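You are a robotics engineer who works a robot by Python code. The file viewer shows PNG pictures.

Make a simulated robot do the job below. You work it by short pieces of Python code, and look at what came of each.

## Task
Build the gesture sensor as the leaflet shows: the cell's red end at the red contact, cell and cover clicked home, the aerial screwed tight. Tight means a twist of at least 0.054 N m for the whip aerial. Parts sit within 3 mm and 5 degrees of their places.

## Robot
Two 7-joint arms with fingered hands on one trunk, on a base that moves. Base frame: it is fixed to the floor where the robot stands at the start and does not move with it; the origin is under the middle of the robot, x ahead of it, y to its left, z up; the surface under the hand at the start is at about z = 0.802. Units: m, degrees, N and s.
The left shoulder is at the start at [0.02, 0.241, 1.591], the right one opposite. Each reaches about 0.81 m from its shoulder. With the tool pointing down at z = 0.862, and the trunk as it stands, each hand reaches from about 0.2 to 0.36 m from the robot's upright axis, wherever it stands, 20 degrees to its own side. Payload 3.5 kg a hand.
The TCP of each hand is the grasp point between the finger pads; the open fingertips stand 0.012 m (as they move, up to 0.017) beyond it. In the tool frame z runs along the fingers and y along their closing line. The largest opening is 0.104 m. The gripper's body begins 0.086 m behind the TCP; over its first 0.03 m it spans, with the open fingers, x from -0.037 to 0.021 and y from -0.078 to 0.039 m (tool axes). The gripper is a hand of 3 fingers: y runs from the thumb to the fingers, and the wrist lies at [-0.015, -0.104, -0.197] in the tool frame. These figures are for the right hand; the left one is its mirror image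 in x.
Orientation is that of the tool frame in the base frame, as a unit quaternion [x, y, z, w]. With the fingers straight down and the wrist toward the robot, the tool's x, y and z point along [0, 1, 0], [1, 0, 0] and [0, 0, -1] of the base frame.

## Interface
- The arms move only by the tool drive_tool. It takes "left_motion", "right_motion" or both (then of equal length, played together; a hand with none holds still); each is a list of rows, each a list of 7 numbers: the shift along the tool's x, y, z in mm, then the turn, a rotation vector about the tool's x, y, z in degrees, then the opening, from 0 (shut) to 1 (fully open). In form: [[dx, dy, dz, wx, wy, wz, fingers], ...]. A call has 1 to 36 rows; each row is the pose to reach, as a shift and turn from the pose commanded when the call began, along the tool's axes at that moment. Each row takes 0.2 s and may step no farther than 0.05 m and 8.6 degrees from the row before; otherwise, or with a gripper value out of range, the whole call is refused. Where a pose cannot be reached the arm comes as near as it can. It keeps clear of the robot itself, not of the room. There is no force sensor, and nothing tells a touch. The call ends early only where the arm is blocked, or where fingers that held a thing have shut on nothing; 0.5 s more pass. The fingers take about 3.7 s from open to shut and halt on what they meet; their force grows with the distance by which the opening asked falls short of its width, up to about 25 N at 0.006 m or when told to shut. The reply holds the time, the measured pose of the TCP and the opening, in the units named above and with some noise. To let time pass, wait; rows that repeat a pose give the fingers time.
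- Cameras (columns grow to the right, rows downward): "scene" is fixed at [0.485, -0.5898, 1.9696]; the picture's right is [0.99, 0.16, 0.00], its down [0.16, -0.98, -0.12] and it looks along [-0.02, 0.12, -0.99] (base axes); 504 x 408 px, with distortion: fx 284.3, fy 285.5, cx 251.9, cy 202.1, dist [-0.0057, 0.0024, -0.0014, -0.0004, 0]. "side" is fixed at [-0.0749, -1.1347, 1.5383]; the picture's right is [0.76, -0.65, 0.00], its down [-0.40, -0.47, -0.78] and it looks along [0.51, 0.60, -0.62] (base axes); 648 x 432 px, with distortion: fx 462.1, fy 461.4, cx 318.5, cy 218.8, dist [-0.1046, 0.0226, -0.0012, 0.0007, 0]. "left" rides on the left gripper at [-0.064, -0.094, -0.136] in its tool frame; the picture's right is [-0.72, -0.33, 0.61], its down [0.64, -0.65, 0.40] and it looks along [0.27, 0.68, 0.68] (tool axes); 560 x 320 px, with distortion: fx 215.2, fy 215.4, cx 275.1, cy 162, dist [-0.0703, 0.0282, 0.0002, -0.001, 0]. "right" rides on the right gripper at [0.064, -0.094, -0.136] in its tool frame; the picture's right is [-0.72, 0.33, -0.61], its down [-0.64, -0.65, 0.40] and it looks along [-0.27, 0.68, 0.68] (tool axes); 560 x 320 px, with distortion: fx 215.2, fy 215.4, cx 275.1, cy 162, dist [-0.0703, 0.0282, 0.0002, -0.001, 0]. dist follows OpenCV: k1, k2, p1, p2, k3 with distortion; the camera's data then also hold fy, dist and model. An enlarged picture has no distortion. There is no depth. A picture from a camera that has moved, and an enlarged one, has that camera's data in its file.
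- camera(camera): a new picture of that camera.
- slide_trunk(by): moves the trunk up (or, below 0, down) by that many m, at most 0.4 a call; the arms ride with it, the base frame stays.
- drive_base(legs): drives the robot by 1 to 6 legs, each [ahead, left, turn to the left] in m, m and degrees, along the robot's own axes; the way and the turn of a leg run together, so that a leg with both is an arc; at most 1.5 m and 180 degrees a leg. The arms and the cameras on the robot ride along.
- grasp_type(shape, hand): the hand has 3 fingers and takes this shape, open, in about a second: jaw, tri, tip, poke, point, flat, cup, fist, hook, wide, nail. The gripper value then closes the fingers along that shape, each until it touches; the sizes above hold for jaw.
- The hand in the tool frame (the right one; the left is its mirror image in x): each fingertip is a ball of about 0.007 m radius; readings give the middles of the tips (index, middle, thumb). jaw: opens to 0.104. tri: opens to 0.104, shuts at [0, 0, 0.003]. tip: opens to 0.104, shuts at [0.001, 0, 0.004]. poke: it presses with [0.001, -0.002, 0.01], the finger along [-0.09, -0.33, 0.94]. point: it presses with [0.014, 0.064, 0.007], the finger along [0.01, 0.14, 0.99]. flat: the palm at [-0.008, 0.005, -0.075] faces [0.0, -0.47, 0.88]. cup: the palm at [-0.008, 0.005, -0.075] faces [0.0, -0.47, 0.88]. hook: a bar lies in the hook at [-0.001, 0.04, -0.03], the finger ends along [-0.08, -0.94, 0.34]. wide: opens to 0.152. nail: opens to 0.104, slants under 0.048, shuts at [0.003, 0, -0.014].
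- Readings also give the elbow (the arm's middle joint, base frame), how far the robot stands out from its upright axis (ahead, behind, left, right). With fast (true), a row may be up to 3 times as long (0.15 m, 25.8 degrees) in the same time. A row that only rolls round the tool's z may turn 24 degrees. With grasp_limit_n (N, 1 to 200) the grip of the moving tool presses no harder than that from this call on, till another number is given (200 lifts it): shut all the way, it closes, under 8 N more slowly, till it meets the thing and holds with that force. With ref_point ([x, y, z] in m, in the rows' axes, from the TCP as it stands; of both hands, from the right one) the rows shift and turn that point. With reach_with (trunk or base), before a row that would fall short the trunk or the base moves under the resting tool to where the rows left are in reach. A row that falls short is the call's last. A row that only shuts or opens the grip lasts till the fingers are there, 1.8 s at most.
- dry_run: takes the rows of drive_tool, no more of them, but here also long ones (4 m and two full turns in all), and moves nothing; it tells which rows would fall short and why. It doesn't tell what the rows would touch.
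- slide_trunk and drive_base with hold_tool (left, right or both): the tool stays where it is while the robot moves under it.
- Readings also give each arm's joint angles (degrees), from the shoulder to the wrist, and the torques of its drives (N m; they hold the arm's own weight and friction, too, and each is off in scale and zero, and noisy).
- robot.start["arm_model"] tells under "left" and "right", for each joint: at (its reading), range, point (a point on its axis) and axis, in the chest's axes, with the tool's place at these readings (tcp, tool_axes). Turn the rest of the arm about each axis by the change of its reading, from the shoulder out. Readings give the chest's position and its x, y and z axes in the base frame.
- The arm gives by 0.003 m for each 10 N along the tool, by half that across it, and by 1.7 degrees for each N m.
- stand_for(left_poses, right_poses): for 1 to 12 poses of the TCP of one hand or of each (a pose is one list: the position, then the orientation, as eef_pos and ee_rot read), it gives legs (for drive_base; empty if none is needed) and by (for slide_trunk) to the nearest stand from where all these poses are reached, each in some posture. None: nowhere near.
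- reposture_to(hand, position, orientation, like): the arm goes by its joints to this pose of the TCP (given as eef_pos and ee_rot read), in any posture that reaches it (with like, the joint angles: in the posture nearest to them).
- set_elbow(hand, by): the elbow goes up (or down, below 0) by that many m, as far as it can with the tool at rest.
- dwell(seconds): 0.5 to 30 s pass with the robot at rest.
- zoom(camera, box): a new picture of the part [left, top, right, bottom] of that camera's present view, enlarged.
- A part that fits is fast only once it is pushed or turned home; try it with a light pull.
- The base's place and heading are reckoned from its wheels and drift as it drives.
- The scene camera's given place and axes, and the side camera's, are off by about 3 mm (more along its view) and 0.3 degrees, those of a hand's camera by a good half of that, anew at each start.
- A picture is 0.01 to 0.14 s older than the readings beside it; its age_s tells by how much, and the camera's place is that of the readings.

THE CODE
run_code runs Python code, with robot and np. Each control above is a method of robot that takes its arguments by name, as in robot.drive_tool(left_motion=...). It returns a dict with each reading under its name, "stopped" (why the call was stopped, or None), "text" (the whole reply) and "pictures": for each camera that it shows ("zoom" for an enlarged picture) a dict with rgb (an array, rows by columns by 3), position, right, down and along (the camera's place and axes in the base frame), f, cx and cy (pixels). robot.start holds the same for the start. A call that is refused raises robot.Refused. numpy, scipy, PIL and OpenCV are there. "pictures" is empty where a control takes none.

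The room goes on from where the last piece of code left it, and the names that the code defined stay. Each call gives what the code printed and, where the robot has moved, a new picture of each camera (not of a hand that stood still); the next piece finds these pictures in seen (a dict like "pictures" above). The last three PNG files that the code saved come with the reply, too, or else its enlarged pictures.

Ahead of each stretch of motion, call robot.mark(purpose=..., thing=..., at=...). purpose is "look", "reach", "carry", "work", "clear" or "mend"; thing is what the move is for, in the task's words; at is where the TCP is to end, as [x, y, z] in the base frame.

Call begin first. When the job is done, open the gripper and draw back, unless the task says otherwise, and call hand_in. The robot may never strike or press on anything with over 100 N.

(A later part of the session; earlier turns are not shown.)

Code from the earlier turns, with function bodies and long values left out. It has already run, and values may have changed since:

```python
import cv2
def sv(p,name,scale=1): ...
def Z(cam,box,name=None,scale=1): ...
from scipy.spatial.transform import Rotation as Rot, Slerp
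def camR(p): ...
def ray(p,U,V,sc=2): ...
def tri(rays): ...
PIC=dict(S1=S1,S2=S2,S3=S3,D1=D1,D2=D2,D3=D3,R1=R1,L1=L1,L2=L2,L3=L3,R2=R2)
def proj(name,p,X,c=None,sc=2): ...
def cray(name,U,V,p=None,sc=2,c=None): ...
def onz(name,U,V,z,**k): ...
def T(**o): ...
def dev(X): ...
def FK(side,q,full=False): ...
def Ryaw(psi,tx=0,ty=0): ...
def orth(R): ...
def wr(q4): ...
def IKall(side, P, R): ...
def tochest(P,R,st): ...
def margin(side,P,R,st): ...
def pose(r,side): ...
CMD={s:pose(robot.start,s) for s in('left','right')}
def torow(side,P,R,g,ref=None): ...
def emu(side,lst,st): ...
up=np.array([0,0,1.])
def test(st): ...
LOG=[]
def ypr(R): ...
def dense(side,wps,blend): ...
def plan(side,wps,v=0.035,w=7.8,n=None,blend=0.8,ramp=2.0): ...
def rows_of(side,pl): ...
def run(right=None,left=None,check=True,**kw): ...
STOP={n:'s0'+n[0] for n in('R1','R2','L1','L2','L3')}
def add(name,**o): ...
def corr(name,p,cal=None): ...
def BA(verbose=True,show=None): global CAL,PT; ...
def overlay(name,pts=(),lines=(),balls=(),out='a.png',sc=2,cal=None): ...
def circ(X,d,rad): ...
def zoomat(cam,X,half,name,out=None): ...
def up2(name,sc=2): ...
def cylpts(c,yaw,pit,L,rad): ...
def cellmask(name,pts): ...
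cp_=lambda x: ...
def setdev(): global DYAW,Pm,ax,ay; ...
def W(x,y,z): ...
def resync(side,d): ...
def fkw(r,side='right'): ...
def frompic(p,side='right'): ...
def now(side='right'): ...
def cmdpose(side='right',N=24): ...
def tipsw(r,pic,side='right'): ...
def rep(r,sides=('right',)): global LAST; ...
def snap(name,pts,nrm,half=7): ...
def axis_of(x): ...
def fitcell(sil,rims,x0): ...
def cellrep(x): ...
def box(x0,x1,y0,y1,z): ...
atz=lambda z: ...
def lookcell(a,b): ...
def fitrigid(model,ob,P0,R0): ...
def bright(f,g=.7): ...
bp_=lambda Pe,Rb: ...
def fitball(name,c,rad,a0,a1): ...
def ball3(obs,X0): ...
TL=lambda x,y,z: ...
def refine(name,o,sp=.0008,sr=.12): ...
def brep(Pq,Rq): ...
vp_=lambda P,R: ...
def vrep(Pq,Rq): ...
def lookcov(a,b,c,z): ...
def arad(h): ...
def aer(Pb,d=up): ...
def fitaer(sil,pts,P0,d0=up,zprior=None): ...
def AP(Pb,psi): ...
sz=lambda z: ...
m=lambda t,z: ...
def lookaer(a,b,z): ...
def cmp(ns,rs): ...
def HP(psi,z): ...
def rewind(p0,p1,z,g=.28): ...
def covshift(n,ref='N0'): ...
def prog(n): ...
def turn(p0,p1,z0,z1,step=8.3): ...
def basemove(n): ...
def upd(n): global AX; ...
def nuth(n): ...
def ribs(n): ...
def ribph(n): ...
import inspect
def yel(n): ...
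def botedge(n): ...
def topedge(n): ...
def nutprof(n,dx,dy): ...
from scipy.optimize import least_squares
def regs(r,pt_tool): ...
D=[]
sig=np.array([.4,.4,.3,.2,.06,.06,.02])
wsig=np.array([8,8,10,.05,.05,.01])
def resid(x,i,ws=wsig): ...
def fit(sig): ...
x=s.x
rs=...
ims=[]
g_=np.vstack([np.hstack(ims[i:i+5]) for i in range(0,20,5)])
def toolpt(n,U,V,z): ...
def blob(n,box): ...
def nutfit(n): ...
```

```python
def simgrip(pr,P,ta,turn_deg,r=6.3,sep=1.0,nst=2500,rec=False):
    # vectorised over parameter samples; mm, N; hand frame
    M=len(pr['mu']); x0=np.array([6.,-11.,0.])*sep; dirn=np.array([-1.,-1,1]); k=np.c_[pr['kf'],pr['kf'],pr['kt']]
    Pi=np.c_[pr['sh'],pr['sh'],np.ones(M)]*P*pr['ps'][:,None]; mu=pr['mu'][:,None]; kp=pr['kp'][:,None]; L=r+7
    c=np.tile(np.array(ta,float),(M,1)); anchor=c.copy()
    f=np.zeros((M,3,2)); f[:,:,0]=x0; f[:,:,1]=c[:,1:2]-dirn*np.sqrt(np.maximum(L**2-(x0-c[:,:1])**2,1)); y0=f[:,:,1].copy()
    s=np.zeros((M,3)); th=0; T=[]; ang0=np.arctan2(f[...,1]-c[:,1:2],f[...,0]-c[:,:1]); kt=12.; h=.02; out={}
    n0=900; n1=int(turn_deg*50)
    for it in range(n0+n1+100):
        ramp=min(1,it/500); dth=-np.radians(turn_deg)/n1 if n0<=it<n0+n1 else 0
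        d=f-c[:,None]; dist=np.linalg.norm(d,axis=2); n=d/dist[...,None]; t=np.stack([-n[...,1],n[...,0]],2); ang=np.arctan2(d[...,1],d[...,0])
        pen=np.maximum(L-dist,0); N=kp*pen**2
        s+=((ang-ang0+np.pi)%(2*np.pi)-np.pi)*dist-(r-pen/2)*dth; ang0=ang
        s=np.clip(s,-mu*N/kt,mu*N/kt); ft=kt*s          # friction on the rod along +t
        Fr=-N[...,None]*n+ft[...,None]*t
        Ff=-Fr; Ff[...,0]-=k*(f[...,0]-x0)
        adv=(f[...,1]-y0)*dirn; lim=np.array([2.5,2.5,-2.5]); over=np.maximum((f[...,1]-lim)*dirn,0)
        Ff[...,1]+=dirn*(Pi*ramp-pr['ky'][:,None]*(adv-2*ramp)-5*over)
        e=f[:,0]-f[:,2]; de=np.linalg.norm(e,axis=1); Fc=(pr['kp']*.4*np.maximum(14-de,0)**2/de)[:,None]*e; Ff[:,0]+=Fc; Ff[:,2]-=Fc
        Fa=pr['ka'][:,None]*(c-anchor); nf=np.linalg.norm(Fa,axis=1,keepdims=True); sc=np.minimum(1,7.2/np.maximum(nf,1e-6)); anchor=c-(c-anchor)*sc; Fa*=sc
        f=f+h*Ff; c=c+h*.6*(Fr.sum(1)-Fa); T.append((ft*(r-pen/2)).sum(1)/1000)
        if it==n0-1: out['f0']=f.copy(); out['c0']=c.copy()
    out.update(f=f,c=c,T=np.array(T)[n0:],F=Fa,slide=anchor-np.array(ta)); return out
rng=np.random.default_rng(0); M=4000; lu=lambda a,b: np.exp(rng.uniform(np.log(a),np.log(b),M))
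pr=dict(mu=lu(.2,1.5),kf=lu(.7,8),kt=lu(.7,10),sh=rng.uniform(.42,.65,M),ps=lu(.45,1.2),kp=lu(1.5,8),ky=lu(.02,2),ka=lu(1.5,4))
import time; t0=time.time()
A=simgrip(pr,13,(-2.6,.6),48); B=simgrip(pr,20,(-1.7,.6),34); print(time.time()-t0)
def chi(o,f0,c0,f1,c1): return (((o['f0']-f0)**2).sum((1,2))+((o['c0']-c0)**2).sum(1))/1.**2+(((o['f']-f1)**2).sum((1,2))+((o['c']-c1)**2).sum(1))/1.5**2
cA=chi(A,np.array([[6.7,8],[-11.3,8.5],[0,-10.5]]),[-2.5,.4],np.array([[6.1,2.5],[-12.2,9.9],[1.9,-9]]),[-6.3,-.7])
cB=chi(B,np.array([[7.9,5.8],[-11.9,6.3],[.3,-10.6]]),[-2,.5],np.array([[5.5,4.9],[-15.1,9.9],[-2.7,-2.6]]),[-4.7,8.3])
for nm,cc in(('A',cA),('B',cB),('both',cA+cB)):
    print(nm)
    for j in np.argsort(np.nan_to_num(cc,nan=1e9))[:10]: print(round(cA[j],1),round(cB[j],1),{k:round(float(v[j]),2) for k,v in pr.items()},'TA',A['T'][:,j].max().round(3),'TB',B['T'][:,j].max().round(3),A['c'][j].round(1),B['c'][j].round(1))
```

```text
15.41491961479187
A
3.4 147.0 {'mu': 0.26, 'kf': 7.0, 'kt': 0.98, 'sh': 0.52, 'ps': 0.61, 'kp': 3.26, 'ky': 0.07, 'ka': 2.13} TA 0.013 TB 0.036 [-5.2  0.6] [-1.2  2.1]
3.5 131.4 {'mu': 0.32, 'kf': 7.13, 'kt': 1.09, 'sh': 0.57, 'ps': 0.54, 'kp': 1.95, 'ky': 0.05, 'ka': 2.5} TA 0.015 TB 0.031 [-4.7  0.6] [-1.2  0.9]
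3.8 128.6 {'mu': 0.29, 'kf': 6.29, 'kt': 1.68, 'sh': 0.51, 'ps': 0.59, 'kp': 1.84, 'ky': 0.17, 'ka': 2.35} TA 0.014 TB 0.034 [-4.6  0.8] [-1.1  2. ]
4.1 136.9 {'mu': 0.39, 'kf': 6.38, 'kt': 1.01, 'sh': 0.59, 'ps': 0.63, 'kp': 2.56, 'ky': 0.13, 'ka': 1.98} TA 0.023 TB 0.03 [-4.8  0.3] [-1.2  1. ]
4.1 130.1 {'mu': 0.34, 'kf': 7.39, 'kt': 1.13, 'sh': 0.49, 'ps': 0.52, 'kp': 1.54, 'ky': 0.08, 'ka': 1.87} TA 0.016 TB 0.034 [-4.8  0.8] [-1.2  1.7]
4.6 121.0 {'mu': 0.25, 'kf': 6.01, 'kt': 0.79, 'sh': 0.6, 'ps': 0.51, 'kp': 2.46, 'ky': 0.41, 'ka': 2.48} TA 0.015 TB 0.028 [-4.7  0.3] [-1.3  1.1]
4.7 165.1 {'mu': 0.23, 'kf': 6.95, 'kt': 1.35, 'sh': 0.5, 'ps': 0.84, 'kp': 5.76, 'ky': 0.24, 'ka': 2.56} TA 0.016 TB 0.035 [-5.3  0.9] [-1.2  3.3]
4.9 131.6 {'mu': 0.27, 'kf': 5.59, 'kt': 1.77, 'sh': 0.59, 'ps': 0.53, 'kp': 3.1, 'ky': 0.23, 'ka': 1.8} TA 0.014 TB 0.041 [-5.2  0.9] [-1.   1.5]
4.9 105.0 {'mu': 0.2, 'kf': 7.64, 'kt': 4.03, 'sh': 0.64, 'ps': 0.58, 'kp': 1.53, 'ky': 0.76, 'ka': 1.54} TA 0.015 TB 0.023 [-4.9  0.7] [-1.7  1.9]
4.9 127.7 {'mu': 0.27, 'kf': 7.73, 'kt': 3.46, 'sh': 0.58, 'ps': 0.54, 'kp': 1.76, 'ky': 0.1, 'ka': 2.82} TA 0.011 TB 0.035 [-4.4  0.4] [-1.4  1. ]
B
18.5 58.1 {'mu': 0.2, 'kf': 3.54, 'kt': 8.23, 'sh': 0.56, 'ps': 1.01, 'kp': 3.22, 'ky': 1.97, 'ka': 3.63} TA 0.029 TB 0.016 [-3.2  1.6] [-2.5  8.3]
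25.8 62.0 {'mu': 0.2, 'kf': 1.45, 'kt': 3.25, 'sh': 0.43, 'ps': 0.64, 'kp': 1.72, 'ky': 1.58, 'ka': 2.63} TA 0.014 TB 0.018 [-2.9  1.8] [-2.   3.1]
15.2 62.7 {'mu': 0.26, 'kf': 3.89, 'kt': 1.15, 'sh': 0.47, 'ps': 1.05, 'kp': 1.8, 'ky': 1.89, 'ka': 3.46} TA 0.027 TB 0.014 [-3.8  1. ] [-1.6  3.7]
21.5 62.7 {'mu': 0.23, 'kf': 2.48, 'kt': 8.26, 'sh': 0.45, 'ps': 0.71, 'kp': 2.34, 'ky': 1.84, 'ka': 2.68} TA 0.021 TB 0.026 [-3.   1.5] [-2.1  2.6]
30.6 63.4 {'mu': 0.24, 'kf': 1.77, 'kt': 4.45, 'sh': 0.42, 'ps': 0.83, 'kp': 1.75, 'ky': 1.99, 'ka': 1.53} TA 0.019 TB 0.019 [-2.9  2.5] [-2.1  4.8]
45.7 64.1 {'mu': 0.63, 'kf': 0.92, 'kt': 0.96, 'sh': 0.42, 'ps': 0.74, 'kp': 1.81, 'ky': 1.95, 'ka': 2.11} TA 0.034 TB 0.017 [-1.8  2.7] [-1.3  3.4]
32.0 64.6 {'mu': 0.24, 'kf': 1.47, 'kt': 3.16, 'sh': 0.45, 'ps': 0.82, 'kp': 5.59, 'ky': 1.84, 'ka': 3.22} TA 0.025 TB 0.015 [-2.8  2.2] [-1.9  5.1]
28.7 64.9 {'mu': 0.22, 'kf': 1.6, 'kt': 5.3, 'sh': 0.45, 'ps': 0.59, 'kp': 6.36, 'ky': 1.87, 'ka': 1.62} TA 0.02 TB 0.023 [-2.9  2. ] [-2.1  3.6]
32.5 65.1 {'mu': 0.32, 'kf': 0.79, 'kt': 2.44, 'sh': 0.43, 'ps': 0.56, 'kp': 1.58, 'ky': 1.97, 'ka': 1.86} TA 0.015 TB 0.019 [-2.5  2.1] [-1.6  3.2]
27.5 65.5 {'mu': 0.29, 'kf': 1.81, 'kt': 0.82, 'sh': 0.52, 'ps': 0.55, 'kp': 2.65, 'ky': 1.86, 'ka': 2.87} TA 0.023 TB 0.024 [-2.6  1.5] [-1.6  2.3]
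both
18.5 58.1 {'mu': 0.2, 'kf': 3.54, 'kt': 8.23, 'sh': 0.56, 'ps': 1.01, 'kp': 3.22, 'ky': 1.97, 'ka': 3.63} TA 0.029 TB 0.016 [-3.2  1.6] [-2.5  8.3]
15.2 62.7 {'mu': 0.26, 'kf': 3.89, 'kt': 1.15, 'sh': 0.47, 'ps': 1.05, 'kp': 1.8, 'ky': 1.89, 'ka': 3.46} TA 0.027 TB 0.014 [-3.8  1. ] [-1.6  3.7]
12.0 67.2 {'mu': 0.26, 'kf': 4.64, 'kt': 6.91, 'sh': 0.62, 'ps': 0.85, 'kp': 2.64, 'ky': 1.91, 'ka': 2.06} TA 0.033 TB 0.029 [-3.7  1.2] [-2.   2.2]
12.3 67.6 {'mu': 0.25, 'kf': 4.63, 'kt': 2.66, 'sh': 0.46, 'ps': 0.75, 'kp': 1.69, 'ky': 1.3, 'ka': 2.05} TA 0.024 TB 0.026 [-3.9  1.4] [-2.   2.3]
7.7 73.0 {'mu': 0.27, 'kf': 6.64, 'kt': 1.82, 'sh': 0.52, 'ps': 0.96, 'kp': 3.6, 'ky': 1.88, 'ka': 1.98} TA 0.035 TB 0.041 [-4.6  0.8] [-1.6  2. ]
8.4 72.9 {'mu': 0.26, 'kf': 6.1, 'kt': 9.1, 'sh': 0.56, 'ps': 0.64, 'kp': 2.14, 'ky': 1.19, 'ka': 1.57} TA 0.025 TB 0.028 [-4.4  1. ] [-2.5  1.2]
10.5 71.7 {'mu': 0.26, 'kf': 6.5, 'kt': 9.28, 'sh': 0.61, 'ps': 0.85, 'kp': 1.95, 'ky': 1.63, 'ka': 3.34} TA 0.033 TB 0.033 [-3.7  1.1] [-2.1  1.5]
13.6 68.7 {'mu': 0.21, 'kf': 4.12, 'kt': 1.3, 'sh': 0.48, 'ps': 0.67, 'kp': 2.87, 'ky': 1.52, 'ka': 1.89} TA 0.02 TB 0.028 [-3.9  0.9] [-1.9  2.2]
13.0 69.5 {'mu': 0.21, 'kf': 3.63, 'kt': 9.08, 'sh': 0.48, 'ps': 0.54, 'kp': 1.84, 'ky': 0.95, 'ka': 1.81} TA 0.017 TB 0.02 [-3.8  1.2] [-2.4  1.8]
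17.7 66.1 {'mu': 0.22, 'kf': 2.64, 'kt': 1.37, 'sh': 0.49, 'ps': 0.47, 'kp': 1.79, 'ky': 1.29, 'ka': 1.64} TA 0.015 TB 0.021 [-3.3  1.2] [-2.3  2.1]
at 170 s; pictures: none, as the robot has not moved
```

```python
print(LOG[36]['text'])
for i in range(0,42):
    JW=D[i][1]; ws=np.array([8,8,15,.1,.1,.05]); S=np.diag(ws**2); K=S@JW.T@np.linalg.inv(np.diag(sig**2)+JW@S@JW.T); w_=K@resid(x,i); r_=LOG[i]
    print(i,r_['time_s'],r_['right_shape'],fkw(r_)[0].round(4),'w',r_['right_width'],'F',w_[:3].round(1),(np.array(r_['right_fingertips'])*1000).round(1).tolist())
import linecache,re
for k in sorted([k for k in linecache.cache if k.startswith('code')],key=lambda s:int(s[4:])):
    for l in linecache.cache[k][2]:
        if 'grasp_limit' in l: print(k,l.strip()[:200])
```

```text
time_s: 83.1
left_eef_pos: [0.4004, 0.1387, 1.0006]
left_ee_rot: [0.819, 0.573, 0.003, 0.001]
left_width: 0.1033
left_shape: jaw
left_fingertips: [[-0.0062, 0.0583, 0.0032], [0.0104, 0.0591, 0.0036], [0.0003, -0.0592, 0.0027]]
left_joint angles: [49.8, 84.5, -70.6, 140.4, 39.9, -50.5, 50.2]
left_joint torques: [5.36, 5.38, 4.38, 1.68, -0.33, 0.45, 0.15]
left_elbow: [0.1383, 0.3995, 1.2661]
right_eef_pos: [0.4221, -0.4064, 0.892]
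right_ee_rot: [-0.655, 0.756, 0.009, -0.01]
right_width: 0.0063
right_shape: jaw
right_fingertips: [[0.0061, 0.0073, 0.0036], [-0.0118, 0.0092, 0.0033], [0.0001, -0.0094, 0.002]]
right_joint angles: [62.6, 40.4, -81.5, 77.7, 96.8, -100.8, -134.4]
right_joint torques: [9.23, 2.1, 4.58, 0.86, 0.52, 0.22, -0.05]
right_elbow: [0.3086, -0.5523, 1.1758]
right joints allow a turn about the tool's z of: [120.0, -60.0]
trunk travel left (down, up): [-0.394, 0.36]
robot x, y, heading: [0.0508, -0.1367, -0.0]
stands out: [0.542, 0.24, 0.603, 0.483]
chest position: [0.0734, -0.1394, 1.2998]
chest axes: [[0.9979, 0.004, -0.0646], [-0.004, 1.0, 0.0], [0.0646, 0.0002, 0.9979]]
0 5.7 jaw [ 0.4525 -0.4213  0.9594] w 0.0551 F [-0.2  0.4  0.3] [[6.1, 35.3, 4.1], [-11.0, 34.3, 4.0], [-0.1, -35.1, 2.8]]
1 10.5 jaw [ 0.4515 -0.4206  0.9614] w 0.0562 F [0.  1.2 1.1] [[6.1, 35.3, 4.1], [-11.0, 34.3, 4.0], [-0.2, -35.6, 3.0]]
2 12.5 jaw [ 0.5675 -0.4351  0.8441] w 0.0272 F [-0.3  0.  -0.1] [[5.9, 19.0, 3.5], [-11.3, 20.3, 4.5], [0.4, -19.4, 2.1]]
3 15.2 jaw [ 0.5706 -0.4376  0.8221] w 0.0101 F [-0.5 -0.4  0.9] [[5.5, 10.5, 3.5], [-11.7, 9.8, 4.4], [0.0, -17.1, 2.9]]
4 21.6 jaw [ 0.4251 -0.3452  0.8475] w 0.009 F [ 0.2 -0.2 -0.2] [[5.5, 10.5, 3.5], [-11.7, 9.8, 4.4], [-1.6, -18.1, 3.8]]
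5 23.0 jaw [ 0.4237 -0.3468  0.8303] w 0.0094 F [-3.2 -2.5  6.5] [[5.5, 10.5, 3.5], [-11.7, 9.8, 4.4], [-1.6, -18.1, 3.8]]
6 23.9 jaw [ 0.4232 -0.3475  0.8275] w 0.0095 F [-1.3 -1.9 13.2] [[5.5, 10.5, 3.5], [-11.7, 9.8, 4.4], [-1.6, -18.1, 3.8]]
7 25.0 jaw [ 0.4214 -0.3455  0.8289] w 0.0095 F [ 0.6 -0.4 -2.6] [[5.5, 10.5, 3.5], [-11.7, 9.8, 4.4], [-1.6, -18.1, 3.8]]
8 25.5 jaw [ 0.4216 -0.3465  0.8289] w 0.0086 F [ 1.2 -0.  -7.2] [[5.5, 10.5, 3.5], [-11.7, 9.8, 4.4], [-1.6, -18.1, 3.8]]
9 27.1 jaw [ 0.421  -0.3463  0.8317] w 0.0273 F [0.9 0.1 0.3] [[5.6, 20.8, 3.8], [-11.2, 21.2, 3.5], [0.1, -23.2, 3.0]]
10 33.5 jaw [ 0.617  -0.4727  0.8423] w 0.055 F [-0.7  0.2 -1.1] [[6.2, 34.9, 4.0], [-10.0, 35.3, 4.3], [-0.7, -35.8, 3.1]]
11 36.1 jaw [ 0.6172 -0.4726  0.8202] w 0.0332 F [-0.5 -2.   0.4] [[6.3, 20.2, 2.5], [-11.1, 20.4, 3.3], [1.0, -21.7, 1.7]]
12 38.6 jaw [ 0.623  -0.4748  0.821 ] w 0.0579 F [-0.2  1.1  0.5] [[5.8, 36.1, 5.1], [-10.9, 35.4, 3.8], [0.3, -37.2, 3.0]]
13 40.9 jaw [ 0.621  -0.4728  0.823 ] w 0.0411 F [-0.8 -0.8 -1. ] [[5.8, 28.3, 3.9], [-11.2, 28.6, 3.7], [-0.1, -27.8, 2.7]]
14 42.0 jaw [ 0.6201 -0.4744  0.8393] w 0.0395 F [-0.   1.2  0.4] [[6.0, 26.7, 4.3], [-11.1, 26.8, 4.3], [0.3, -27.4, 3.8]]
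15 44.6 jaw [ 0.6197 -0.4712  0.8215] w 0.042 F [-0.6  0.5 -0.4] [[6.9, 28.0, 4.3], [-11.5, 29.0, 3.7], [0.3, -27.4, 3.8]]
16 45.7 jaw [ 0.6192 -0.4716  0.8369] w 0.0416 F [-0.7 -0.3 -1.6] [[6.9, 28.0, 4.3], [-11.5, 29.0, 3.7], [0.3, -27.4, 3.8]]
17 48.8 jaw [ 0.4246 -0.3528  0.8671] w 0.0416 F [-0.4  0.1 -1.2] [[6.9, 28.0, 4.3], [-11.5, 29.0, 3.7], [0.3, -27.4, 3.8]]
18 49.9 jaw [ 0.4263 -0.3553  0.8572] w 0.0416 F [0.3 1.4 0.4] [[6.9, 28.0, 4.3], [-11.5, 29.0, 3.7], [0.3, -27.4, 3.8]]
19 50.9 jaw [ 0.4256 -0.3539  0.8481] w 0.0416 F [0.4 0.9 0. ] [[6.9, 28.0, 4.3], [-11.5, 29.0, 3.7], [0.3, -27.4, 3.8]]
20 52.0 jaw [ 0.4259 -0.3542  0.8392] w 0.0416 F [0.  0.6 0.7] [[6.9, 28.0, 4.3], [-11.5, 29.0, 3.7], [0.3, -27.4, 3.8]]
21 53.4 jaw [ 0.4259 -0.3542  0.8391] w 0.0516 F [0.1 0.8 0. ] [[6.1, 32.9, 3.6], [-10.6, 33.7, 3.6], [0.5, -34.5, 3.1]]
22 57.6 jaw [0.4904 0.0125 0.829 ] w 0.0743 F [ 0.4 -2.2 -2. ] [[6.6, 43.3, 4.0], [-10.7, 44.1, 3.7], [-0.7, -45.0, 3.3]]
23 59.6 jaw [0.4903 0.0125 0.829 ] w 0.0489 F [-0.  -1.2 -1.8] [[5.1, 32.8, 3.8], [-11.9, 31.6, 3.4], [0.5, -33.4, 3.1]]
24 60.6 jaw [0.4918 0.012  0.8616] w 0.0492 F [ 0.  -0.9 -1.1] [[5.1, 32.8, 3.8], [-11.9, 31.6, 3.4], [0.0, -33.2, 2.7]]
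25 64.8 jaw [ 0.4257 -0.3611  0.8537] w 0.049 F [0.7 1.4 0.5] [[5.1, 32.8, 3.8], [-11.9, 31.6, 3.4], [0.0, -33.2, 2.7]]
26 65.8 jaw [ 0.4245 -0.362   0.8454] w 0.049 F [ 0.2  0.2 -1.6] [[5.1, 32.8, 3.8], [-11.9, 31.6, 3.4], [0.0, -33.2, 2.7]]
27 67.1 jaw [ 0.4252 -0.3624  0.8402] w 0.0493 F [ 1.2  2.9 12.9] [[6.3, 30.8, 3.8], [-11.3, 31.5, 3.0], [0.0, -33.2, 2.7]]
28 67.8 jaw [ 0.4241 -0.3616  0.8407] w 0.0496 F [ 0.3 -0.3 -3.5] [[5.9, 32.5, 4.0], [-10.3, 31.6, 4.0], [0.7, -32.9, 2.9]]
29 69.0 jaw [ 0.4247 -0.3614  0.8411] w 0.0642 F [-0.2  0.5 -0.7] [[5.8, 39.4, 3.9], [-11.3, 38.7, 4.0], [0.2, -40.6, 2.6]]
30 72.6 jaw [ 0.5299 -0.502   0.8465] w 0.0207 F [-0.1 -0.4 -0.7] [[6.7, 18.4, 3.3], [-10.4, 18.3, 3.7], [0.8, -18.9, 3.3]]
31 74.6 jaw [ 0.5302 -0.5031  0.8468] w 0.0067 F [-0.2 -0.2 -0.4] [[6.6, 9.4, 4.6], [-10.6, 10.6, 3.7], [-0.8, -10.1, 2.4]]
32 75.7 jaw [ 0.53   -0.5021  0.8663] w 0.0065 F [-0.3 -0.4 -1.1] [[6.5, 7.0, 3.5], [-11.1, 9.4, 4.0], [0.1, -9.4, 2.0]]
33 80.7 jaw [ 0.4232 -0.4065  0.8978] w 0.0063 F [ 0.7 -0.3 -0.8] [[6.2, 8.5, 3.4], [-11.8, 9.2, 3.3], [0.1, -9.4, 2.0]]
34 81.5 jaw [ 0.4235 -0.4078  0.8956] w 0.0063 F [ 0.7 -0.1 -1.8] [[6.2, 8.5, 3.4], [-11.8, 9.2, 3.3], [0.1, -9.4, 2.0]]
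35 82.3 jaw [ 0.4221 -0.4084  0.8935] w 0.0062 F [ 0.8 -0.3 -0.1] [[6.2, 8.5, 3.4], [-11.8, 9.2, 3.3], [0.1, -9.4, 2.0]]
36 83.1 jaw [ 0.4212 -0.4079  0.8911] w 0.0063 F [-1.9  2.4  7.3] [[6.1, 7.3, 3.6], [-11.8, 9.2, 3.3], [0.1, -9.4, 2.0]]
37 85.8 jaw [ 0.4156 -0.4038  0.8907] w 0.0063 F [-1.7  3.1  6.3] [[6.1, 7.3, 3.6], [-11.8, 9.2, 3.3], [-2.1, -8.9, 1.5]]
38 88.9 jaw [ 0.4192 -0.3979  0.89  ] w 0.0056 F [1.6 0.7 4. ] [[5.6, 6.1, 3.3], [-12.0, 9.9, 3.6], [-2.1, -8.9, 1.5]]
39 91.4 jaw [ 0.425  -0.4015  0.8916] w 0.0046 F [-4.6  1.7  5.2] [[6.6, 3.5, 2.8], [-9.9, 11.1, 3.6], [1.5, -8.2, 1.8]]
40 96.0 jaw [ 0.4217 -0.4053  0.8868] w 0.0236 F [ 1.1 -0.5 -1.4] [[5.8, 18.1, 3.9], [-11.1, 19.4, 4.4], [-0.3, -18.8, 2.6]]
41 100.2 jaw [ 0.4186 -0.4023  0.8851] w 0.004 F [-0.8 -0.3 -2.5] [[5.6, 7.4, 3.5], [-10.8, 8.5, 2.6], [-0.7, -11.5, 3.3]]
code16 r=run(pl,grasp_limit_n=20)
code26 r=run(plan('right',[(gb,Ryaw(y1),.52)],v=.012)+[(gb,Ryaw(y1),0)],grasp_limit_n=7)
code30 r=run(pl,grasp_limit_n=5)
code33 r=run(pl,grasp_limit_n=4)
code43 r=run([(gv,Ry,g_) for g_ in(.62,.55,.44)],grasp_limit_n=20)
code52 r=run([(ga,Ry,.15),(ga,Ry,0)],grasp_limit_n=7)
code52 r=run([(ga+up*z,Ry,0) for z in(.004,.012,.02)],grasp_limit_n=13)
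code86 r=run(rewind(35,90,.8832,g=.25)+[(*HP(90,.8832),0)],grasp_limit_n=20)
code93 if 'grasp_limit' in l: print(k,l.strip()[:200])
at 170 s; pictures: none, as the robot has not moved
```

```python
def chi0(o,f0,c0): return (((o['f0']-f0)**2).sum((1,2))+((o['c0']-c0)**2).sum(1))
c0_=chi0(A,np.array([[6.7,8],[-11.3,8.5],[0,-10.5]]),[-2.5,.4])+chi0(B,np.array([[7.9,5.8],[-11.9,6.3],[.3,-10.6]]),[-2,.5])
ok=np.where((c0_<16)&(pr['mu']>.3))[0]; print(len(ok),{k:np.percentile(v[ok],[10,50,90]).round(2).tolist() for k,v in pr.items()})
ok=ok[:300]; p2={k:v[ok] for k,v in pr.items()}; lo=p2['mu']<.5
print('past',np.percentile(np.maximum(A['T'].max(0),B['T'].max(0))[ok][lo],[10,50,90]).round(3),np.percentile(np.maximum(A['T'].max(0),B['T'].max(0))[ok][~lo],[10,50,90]).round(3))
for sep,tas in((1,(0,-1.5,-3,-4.5)),(.75,(-.5,-1.5,-2.5)),(.5,(0,-1)),(0,(0,))):
    for tx in tas:
        for P in(16,25):
            o=simgrip(p2,P,(tx,.6),40,sep=sep); T_=o['T'].max(0); sl=np.linalg.norm(o['slide'],axis=1)
            print(sep,tx,P,'low mu',np.percentile(T_[lo],[10,50,90]).round(3),'high mu',np.percentile(T_[~lo],[10,50,90]).round(3),'slide',np.percentile(sl,[50,90]).round(1))
```

```text
58 {'mu': [0.34, 0.49, 1.1], 'kf': [1.0, 2.54, 6.32], 'kt': [0.9, 3.34, 6.56], 'sh': [0.54, 0.59, 0.63], 'ps': [0.47, 0.61, 0.81], 'kp': [1.78, 2.44, 4.38], 'ky': [0.45, 1.35, 1.83], 'ka': [1.71, 2.79, 3.69]}
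past [0.027 0.034 0.052] [0.039 0.047 0.085]
1 0 16 low mu [0.018 0.031 0.052] high mu [0.016 0.038 0.074] slide [0. 0.]
1 0 25 low mu [0.001 0.028 0.042] high mu [-0.006  0.019  0.047] slide [0. 0.]
1 -1.5 16 low mu [0.025 0.033 0.045] high mu [0.026 0.041 0.08 ] slide [0. 0.]
1 -1.5 25 low mu [0.018 0.027 0.048] high mu [0.012 0.03  0.067] slide [0.  1.4]
1 -3 16 low mu [0.026 0.034 0.045] high mu [0.039 0.044 0.078] slide [0. 0.]
1 -3 25 low mu [0.024 0.033 0.043] high mu [0.03  0.039 0.068] slide [0.  2.5]
1 -4.5 16 low mu [0.024 0.034 0.047] high mu [0.045 0.053 0.092] slide [0. 0.]
1 -4.5 25 low mu [0.032 0.04  0.069] high mu [0.05  0.07  0.122] slide [0.  3.2]
0.75 -0.5 16 low mu [0.028 0.036 0.054] high mu [0.032 0.051 0.101] slide [0. 0.]
0.75 -0.5 25 low mu [0.01  0.039 0.068] high mu [0.018 0.037 0.093] slide [0. 0.]
0.75 -1.5 16 low mu [0.027 0.036 0.048] high mu [0.036 0.051 0.102] slide [0. 0.]
0.75 -1.5 25 low mu [0.018 0.04  0.059] high mu [0.024 0.043 0.093] slide [0. 0.]
0.75 -2.5 16 low mu [0.025 0.036 0.046] high mu [0.043 0.05  0.102] slide [0. 0.]
0.75 -2.5 25 low mu [0.026 0.039 0.05 ] high mu [0.044 0.056 0.096] slide [0. 0.]
0.5 0 16 low mu [0.025 0.038 0.054] high mu [0.04  0.059 0.121] slide [0. 0.]
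0.5 0 25 low mu [0.015 0.042 0.064] high mu [0.032 0.052 0.113] slide [0. 0.]
0.5 -1 16 low mu [0.029 0.038 0.053] high mu [0.041 0.06  0.123] slide [0. 0.]
0.5 -1 25 low mu [0.02  0.047 0.067] high mu [0.032 0.061 0.119] slide [0. 0.]
0 0 16 low mu [0.028 0.039 0.057] high mu [0.038 0.063 0.142] slide [0. 0.]
0 0 25 low mu [0.015 0.048 0.083] high mu [0.021 0.064 0.113] slide [0. 0.]
at 170 s; pictures: none, as the robot has not moved
```

```python
def Rtilt(psi,b): return Ryaw(psi)@Rot.from_euler('y',b,degrees=True).as_matrix()
print(Rtilt(-30,65).round(3))
AXn=np.array([0.4210,-0.4025,0])+basemove('N26')-basemove('N4'); print(AXn)
def TP(psi,b,z,ax,h=.0025,y=0.):
    R0=Ryaw(psi); return ax+up*z-R0[:,0]*h-R0[:,1]*y,Rtilt(psi,b)
for p0 in(0,-15,-30,-45):
    n=16; pl=[(*TP(56+(p0-56)*t,65*t,.884,AXn),.3) for t in np.arange(1,n+1)/n]+[(*TP(p0-d,65,.881,AXn),.3) for d in(0,6,12,18,24,30)]
    print(p0,robot.dry_run(right_motion=rows_of('right',pl))['text'][:400])
sv(np.hstack([(255*(up2(n)[:,300:1000]/255.)**.6).astype(np.uint8) for n in('D61','D60')]),'a.png',1)
```

```text
[[ 0.211  0.866  0.453]
 [ 0.366 -0.5    0.785]
 [ 0.906  0.    -0.423]]
[ 0.4263 -0.4006  0.    ]
0 every row is in reach
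right fingertips at the last pose, as now bent (base frame): [[0.431, -0.4, 0.885], [0.433, -0.409, 0.867], [0.424, -0.402, 0.879]]
-15 every row is in reach
right fingertips at the last pose, as now bent (base frame): [[0.431, -0.401, 0.885], [0.431, -0.411, 0.867], [0.423, -0.401, 0.879]]
-30 every row is in reach
right fingertips at the last pose, as now bent (base frame): [[0.43, -0.402, 0.885], [0.428, -0.411, 0.867], [0.423, -0.4, 0.879]]
-45 every row is in reach
right fingertips at the last pose, as now bent (base frame): [[0.43, -0.403, 0.885], [0.425, -0.411, 0.867], [0.424, -0.399, 0.879]]
at 170 s; pictures: scene, side, a.png
```

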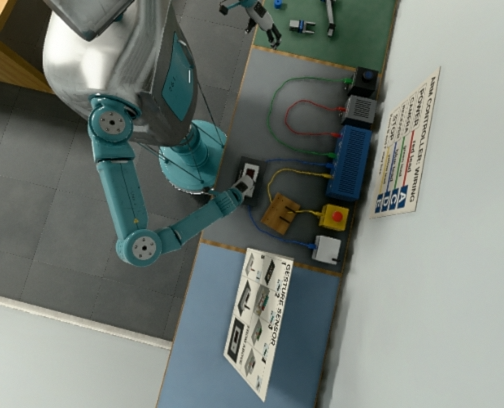

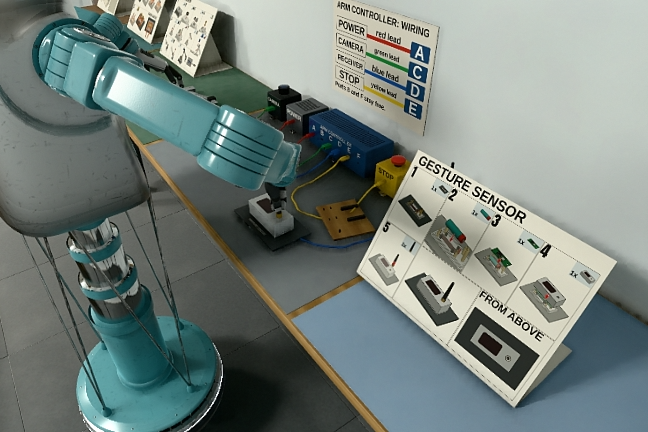

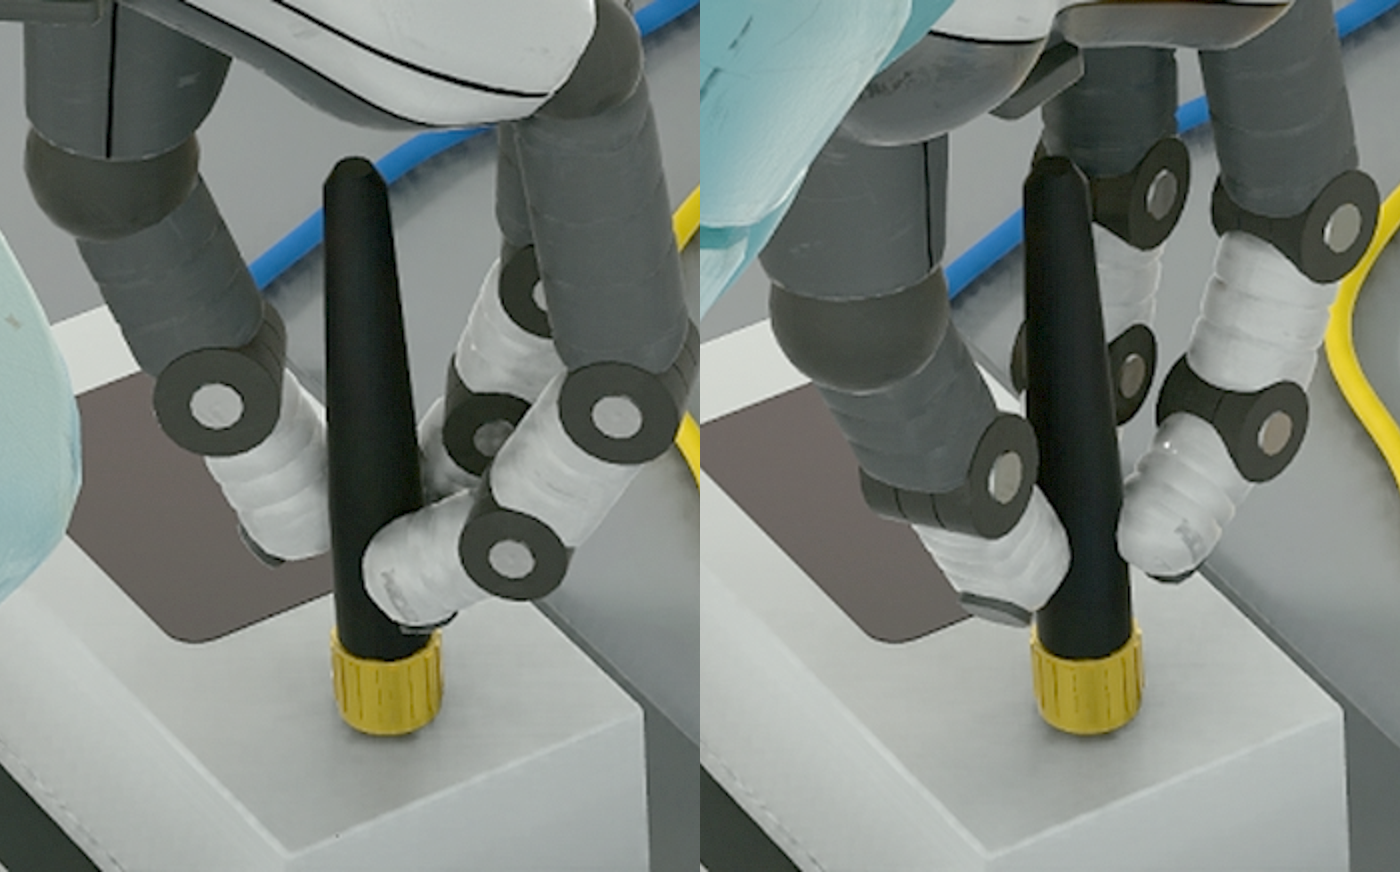

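```python
robot.mark(purpose='mend',thing='aerial',at=TP(-20,65,.881,AXn)[0].round(4).tolist())
P0,R0=CMD['right']
r=run([(P0-up*.001,R0,.35),(P0-up*.002,R0,.35),(P0-up*.0025,R0,.35),(P0-up*.0025,R0,.36)])
zoomat('right',now()[0],80,'R63','a.png'); zoomat('side',sz(.86),14,'N27'); print(prog('N27'),basemove('N27')-basemove('N25'))
zoomat('side',np.array([.43,-.37,.84]),60,'S20','b.png'); zoomat('side',sz(.89),36,'D65')
print(nutfit('R63'))
sv(np.hstack([up2(n)[300:680,540:900] for n in('N25','N26','N27')]),'c.png',1.3)
```

```text
t 172.2 right [ 0.4193 -0.4028  0.8809] ypr [56.15 -0.18 -0.09] err cam [0.6 1.  0.2] fk [ 0.4  0.1 -0.4] rd [1.3 0.4 0.5] w 0.0391 
  q [62.7, 71.3, -98.9, 111.2, 76.4, -22.7, -17.7] tq [7.95, 4.76, 6.85, 0.68, -0.02, 0.63, 0.05] elbow [0.199, -0.6527, 1.2337] chest [0.0734, -0.139, 1.2996] 
  tips [[0.0068, 0.0256, 0.0044], [-0.011, 0.0262, 0.0042], [-0.0003, -0.0277, 0.0025]]
('N27', 'sunk', 3.341, 'cover px', array([ 47.3, -53.9]), 0.96) [0.0065 0.0042 0.    ]
[-5.3289  5.9141]
at 172 s; pictures: scene, right, side, a.png, b.png, c.png
```

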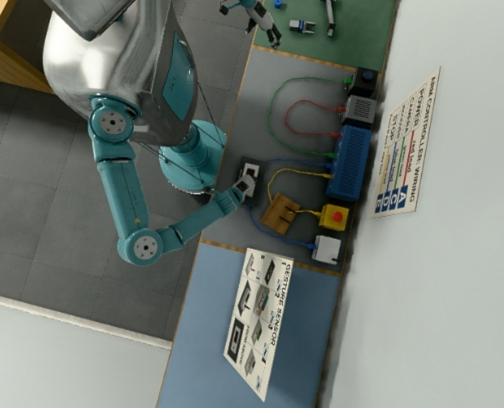

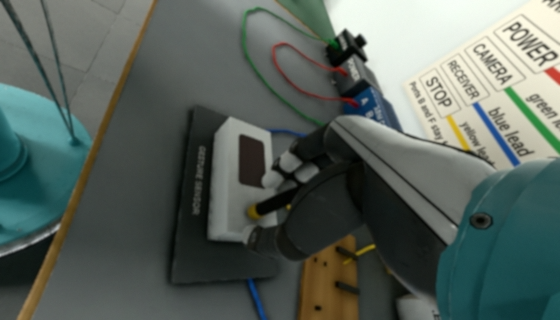

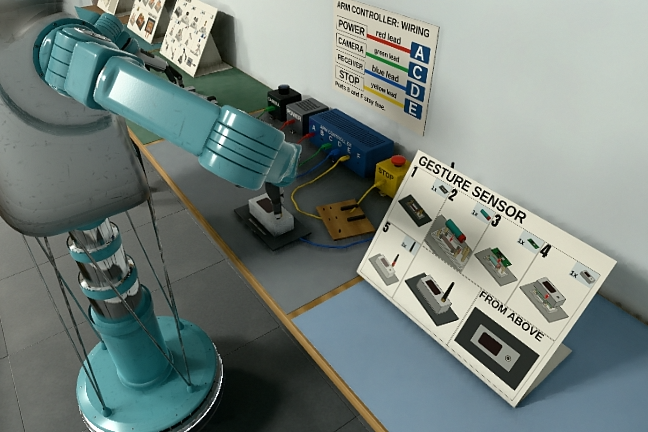

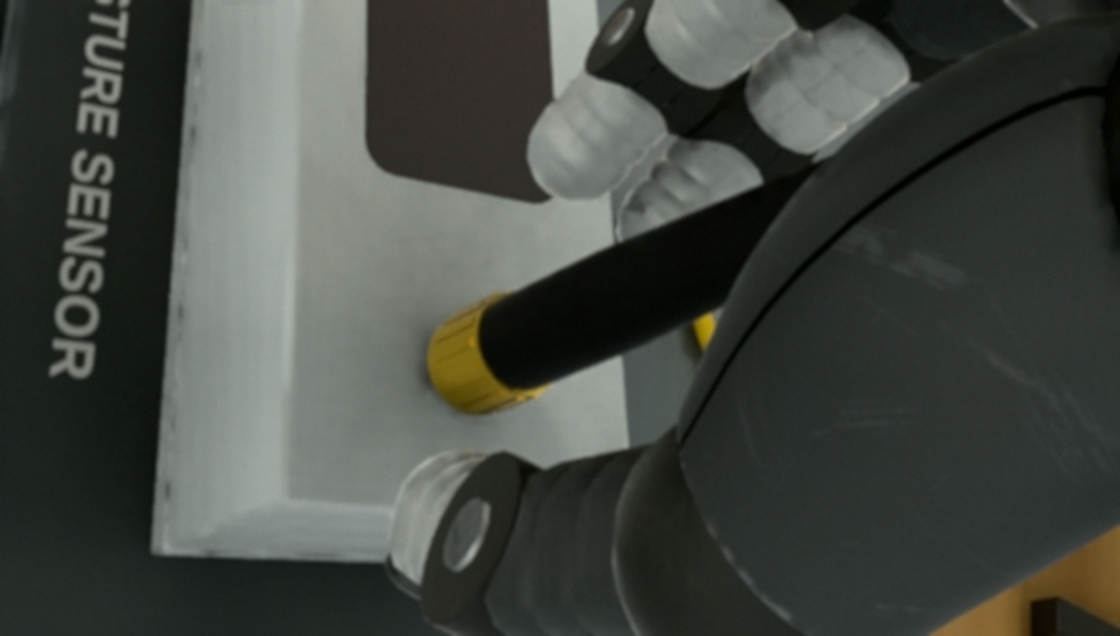

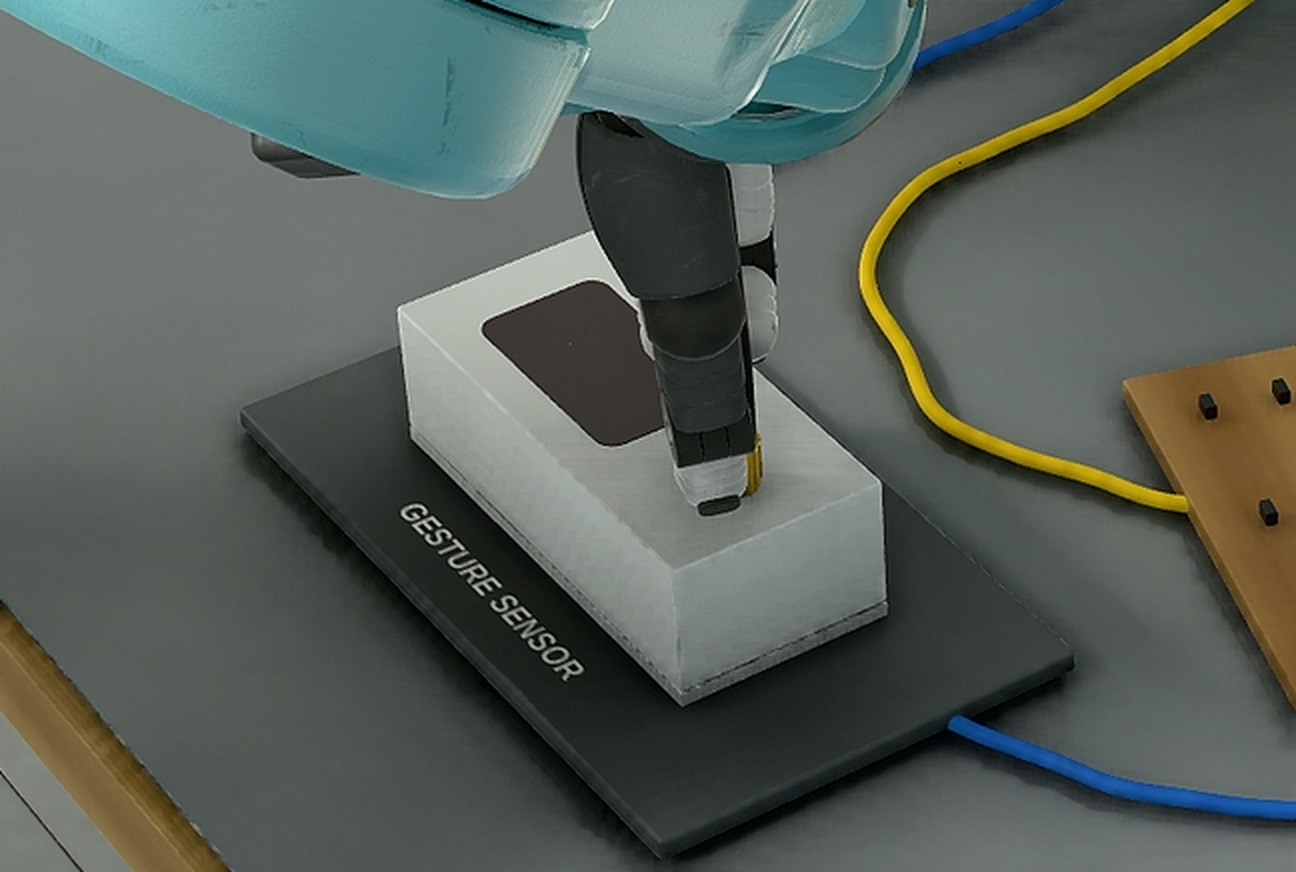

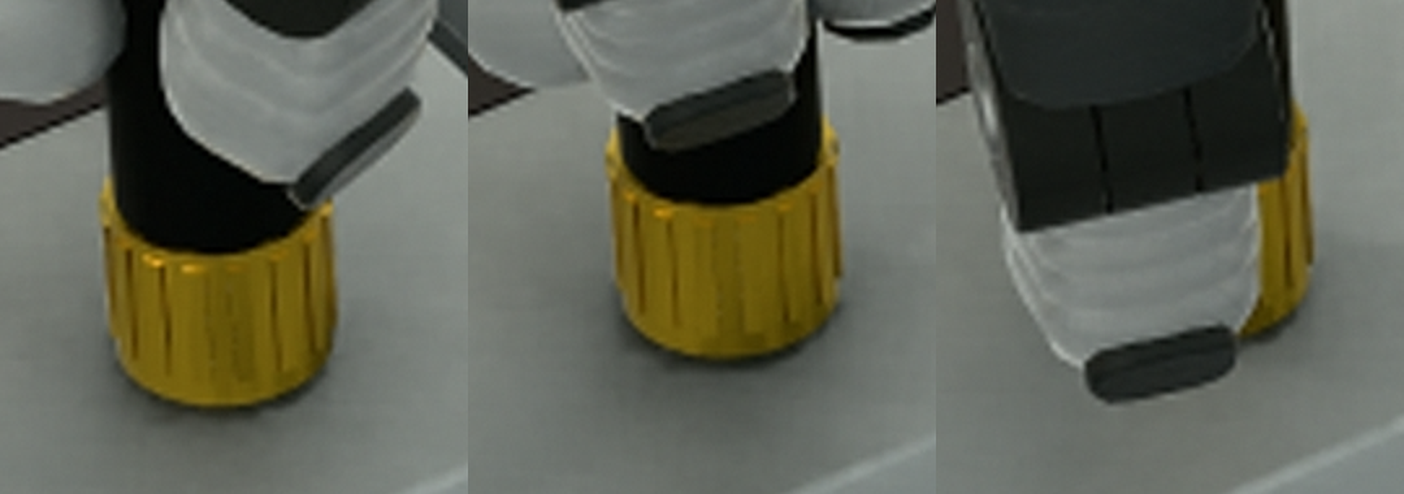

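```python
AXn=np.array([0.4272,-0.3999,0])
robot.mark(purpose='reach',thing='aerial',at=TP(-20,65,.881,AXn,y=.0004)[0].round(4).tolist())
P0,R0=CMD['right']; P1,R1=TP(-20,65,.881,AXn,y=.0004); n=16
e=np.cumsum([.3,.6,.9]+[1]*10+[.9,.6,.3]); e/=e[-1]
pl=[(P0+(P1-P0)*min(1,(i+1)/4)+up*.004*np.sin(np.pi*t),Rtilt(56-76*t,65*t),.35 if i<12 else .22) for i,t in enumerate(e)]
r=run(pl)
zoomat('right',now()[0],80,'R64'); zoomat('side',sz(.89),36,'D66'); zoomat('scene',AXn+up*.88,30,'T64')
Pb=AXn+up*.8492
overlay('R64',lines=aer(Pb),out='a.png'); sv(up2('D66'),'b.png',.8); sv((255*(up2('T64')/255.)**.6).astype(np.uint8),'c.png',1)
```

```text
t 176.4 right [ 0.4288 -0.4013  0.8795] ypr [-19.9    0.02  64.98] err cam [ 2.8  0.8 -1.5] fk [ 2.1  0.  -1.1] rd [2.5 0.7 0. ] w 0.0224 
  q [-21.2, 45.0, -10.9, 98.9, 147.4, -14.6, -41.1] tq [2.92, 7.86, 4.73, 2.3, 0.1, -0.46, 0.01] elbow [0.0267, -0.589, 1.0892] chest [0.0734, -0.1391, 1.2996] 
  tips [[0.0056, 0.0183, 0.0035], [-0.0108, 0.0193, 0.0044], [-0.0002, -0.0202, 0.0032]]
at 176 s; pictures: scene, right, side, a.png, b.png, c.png
```

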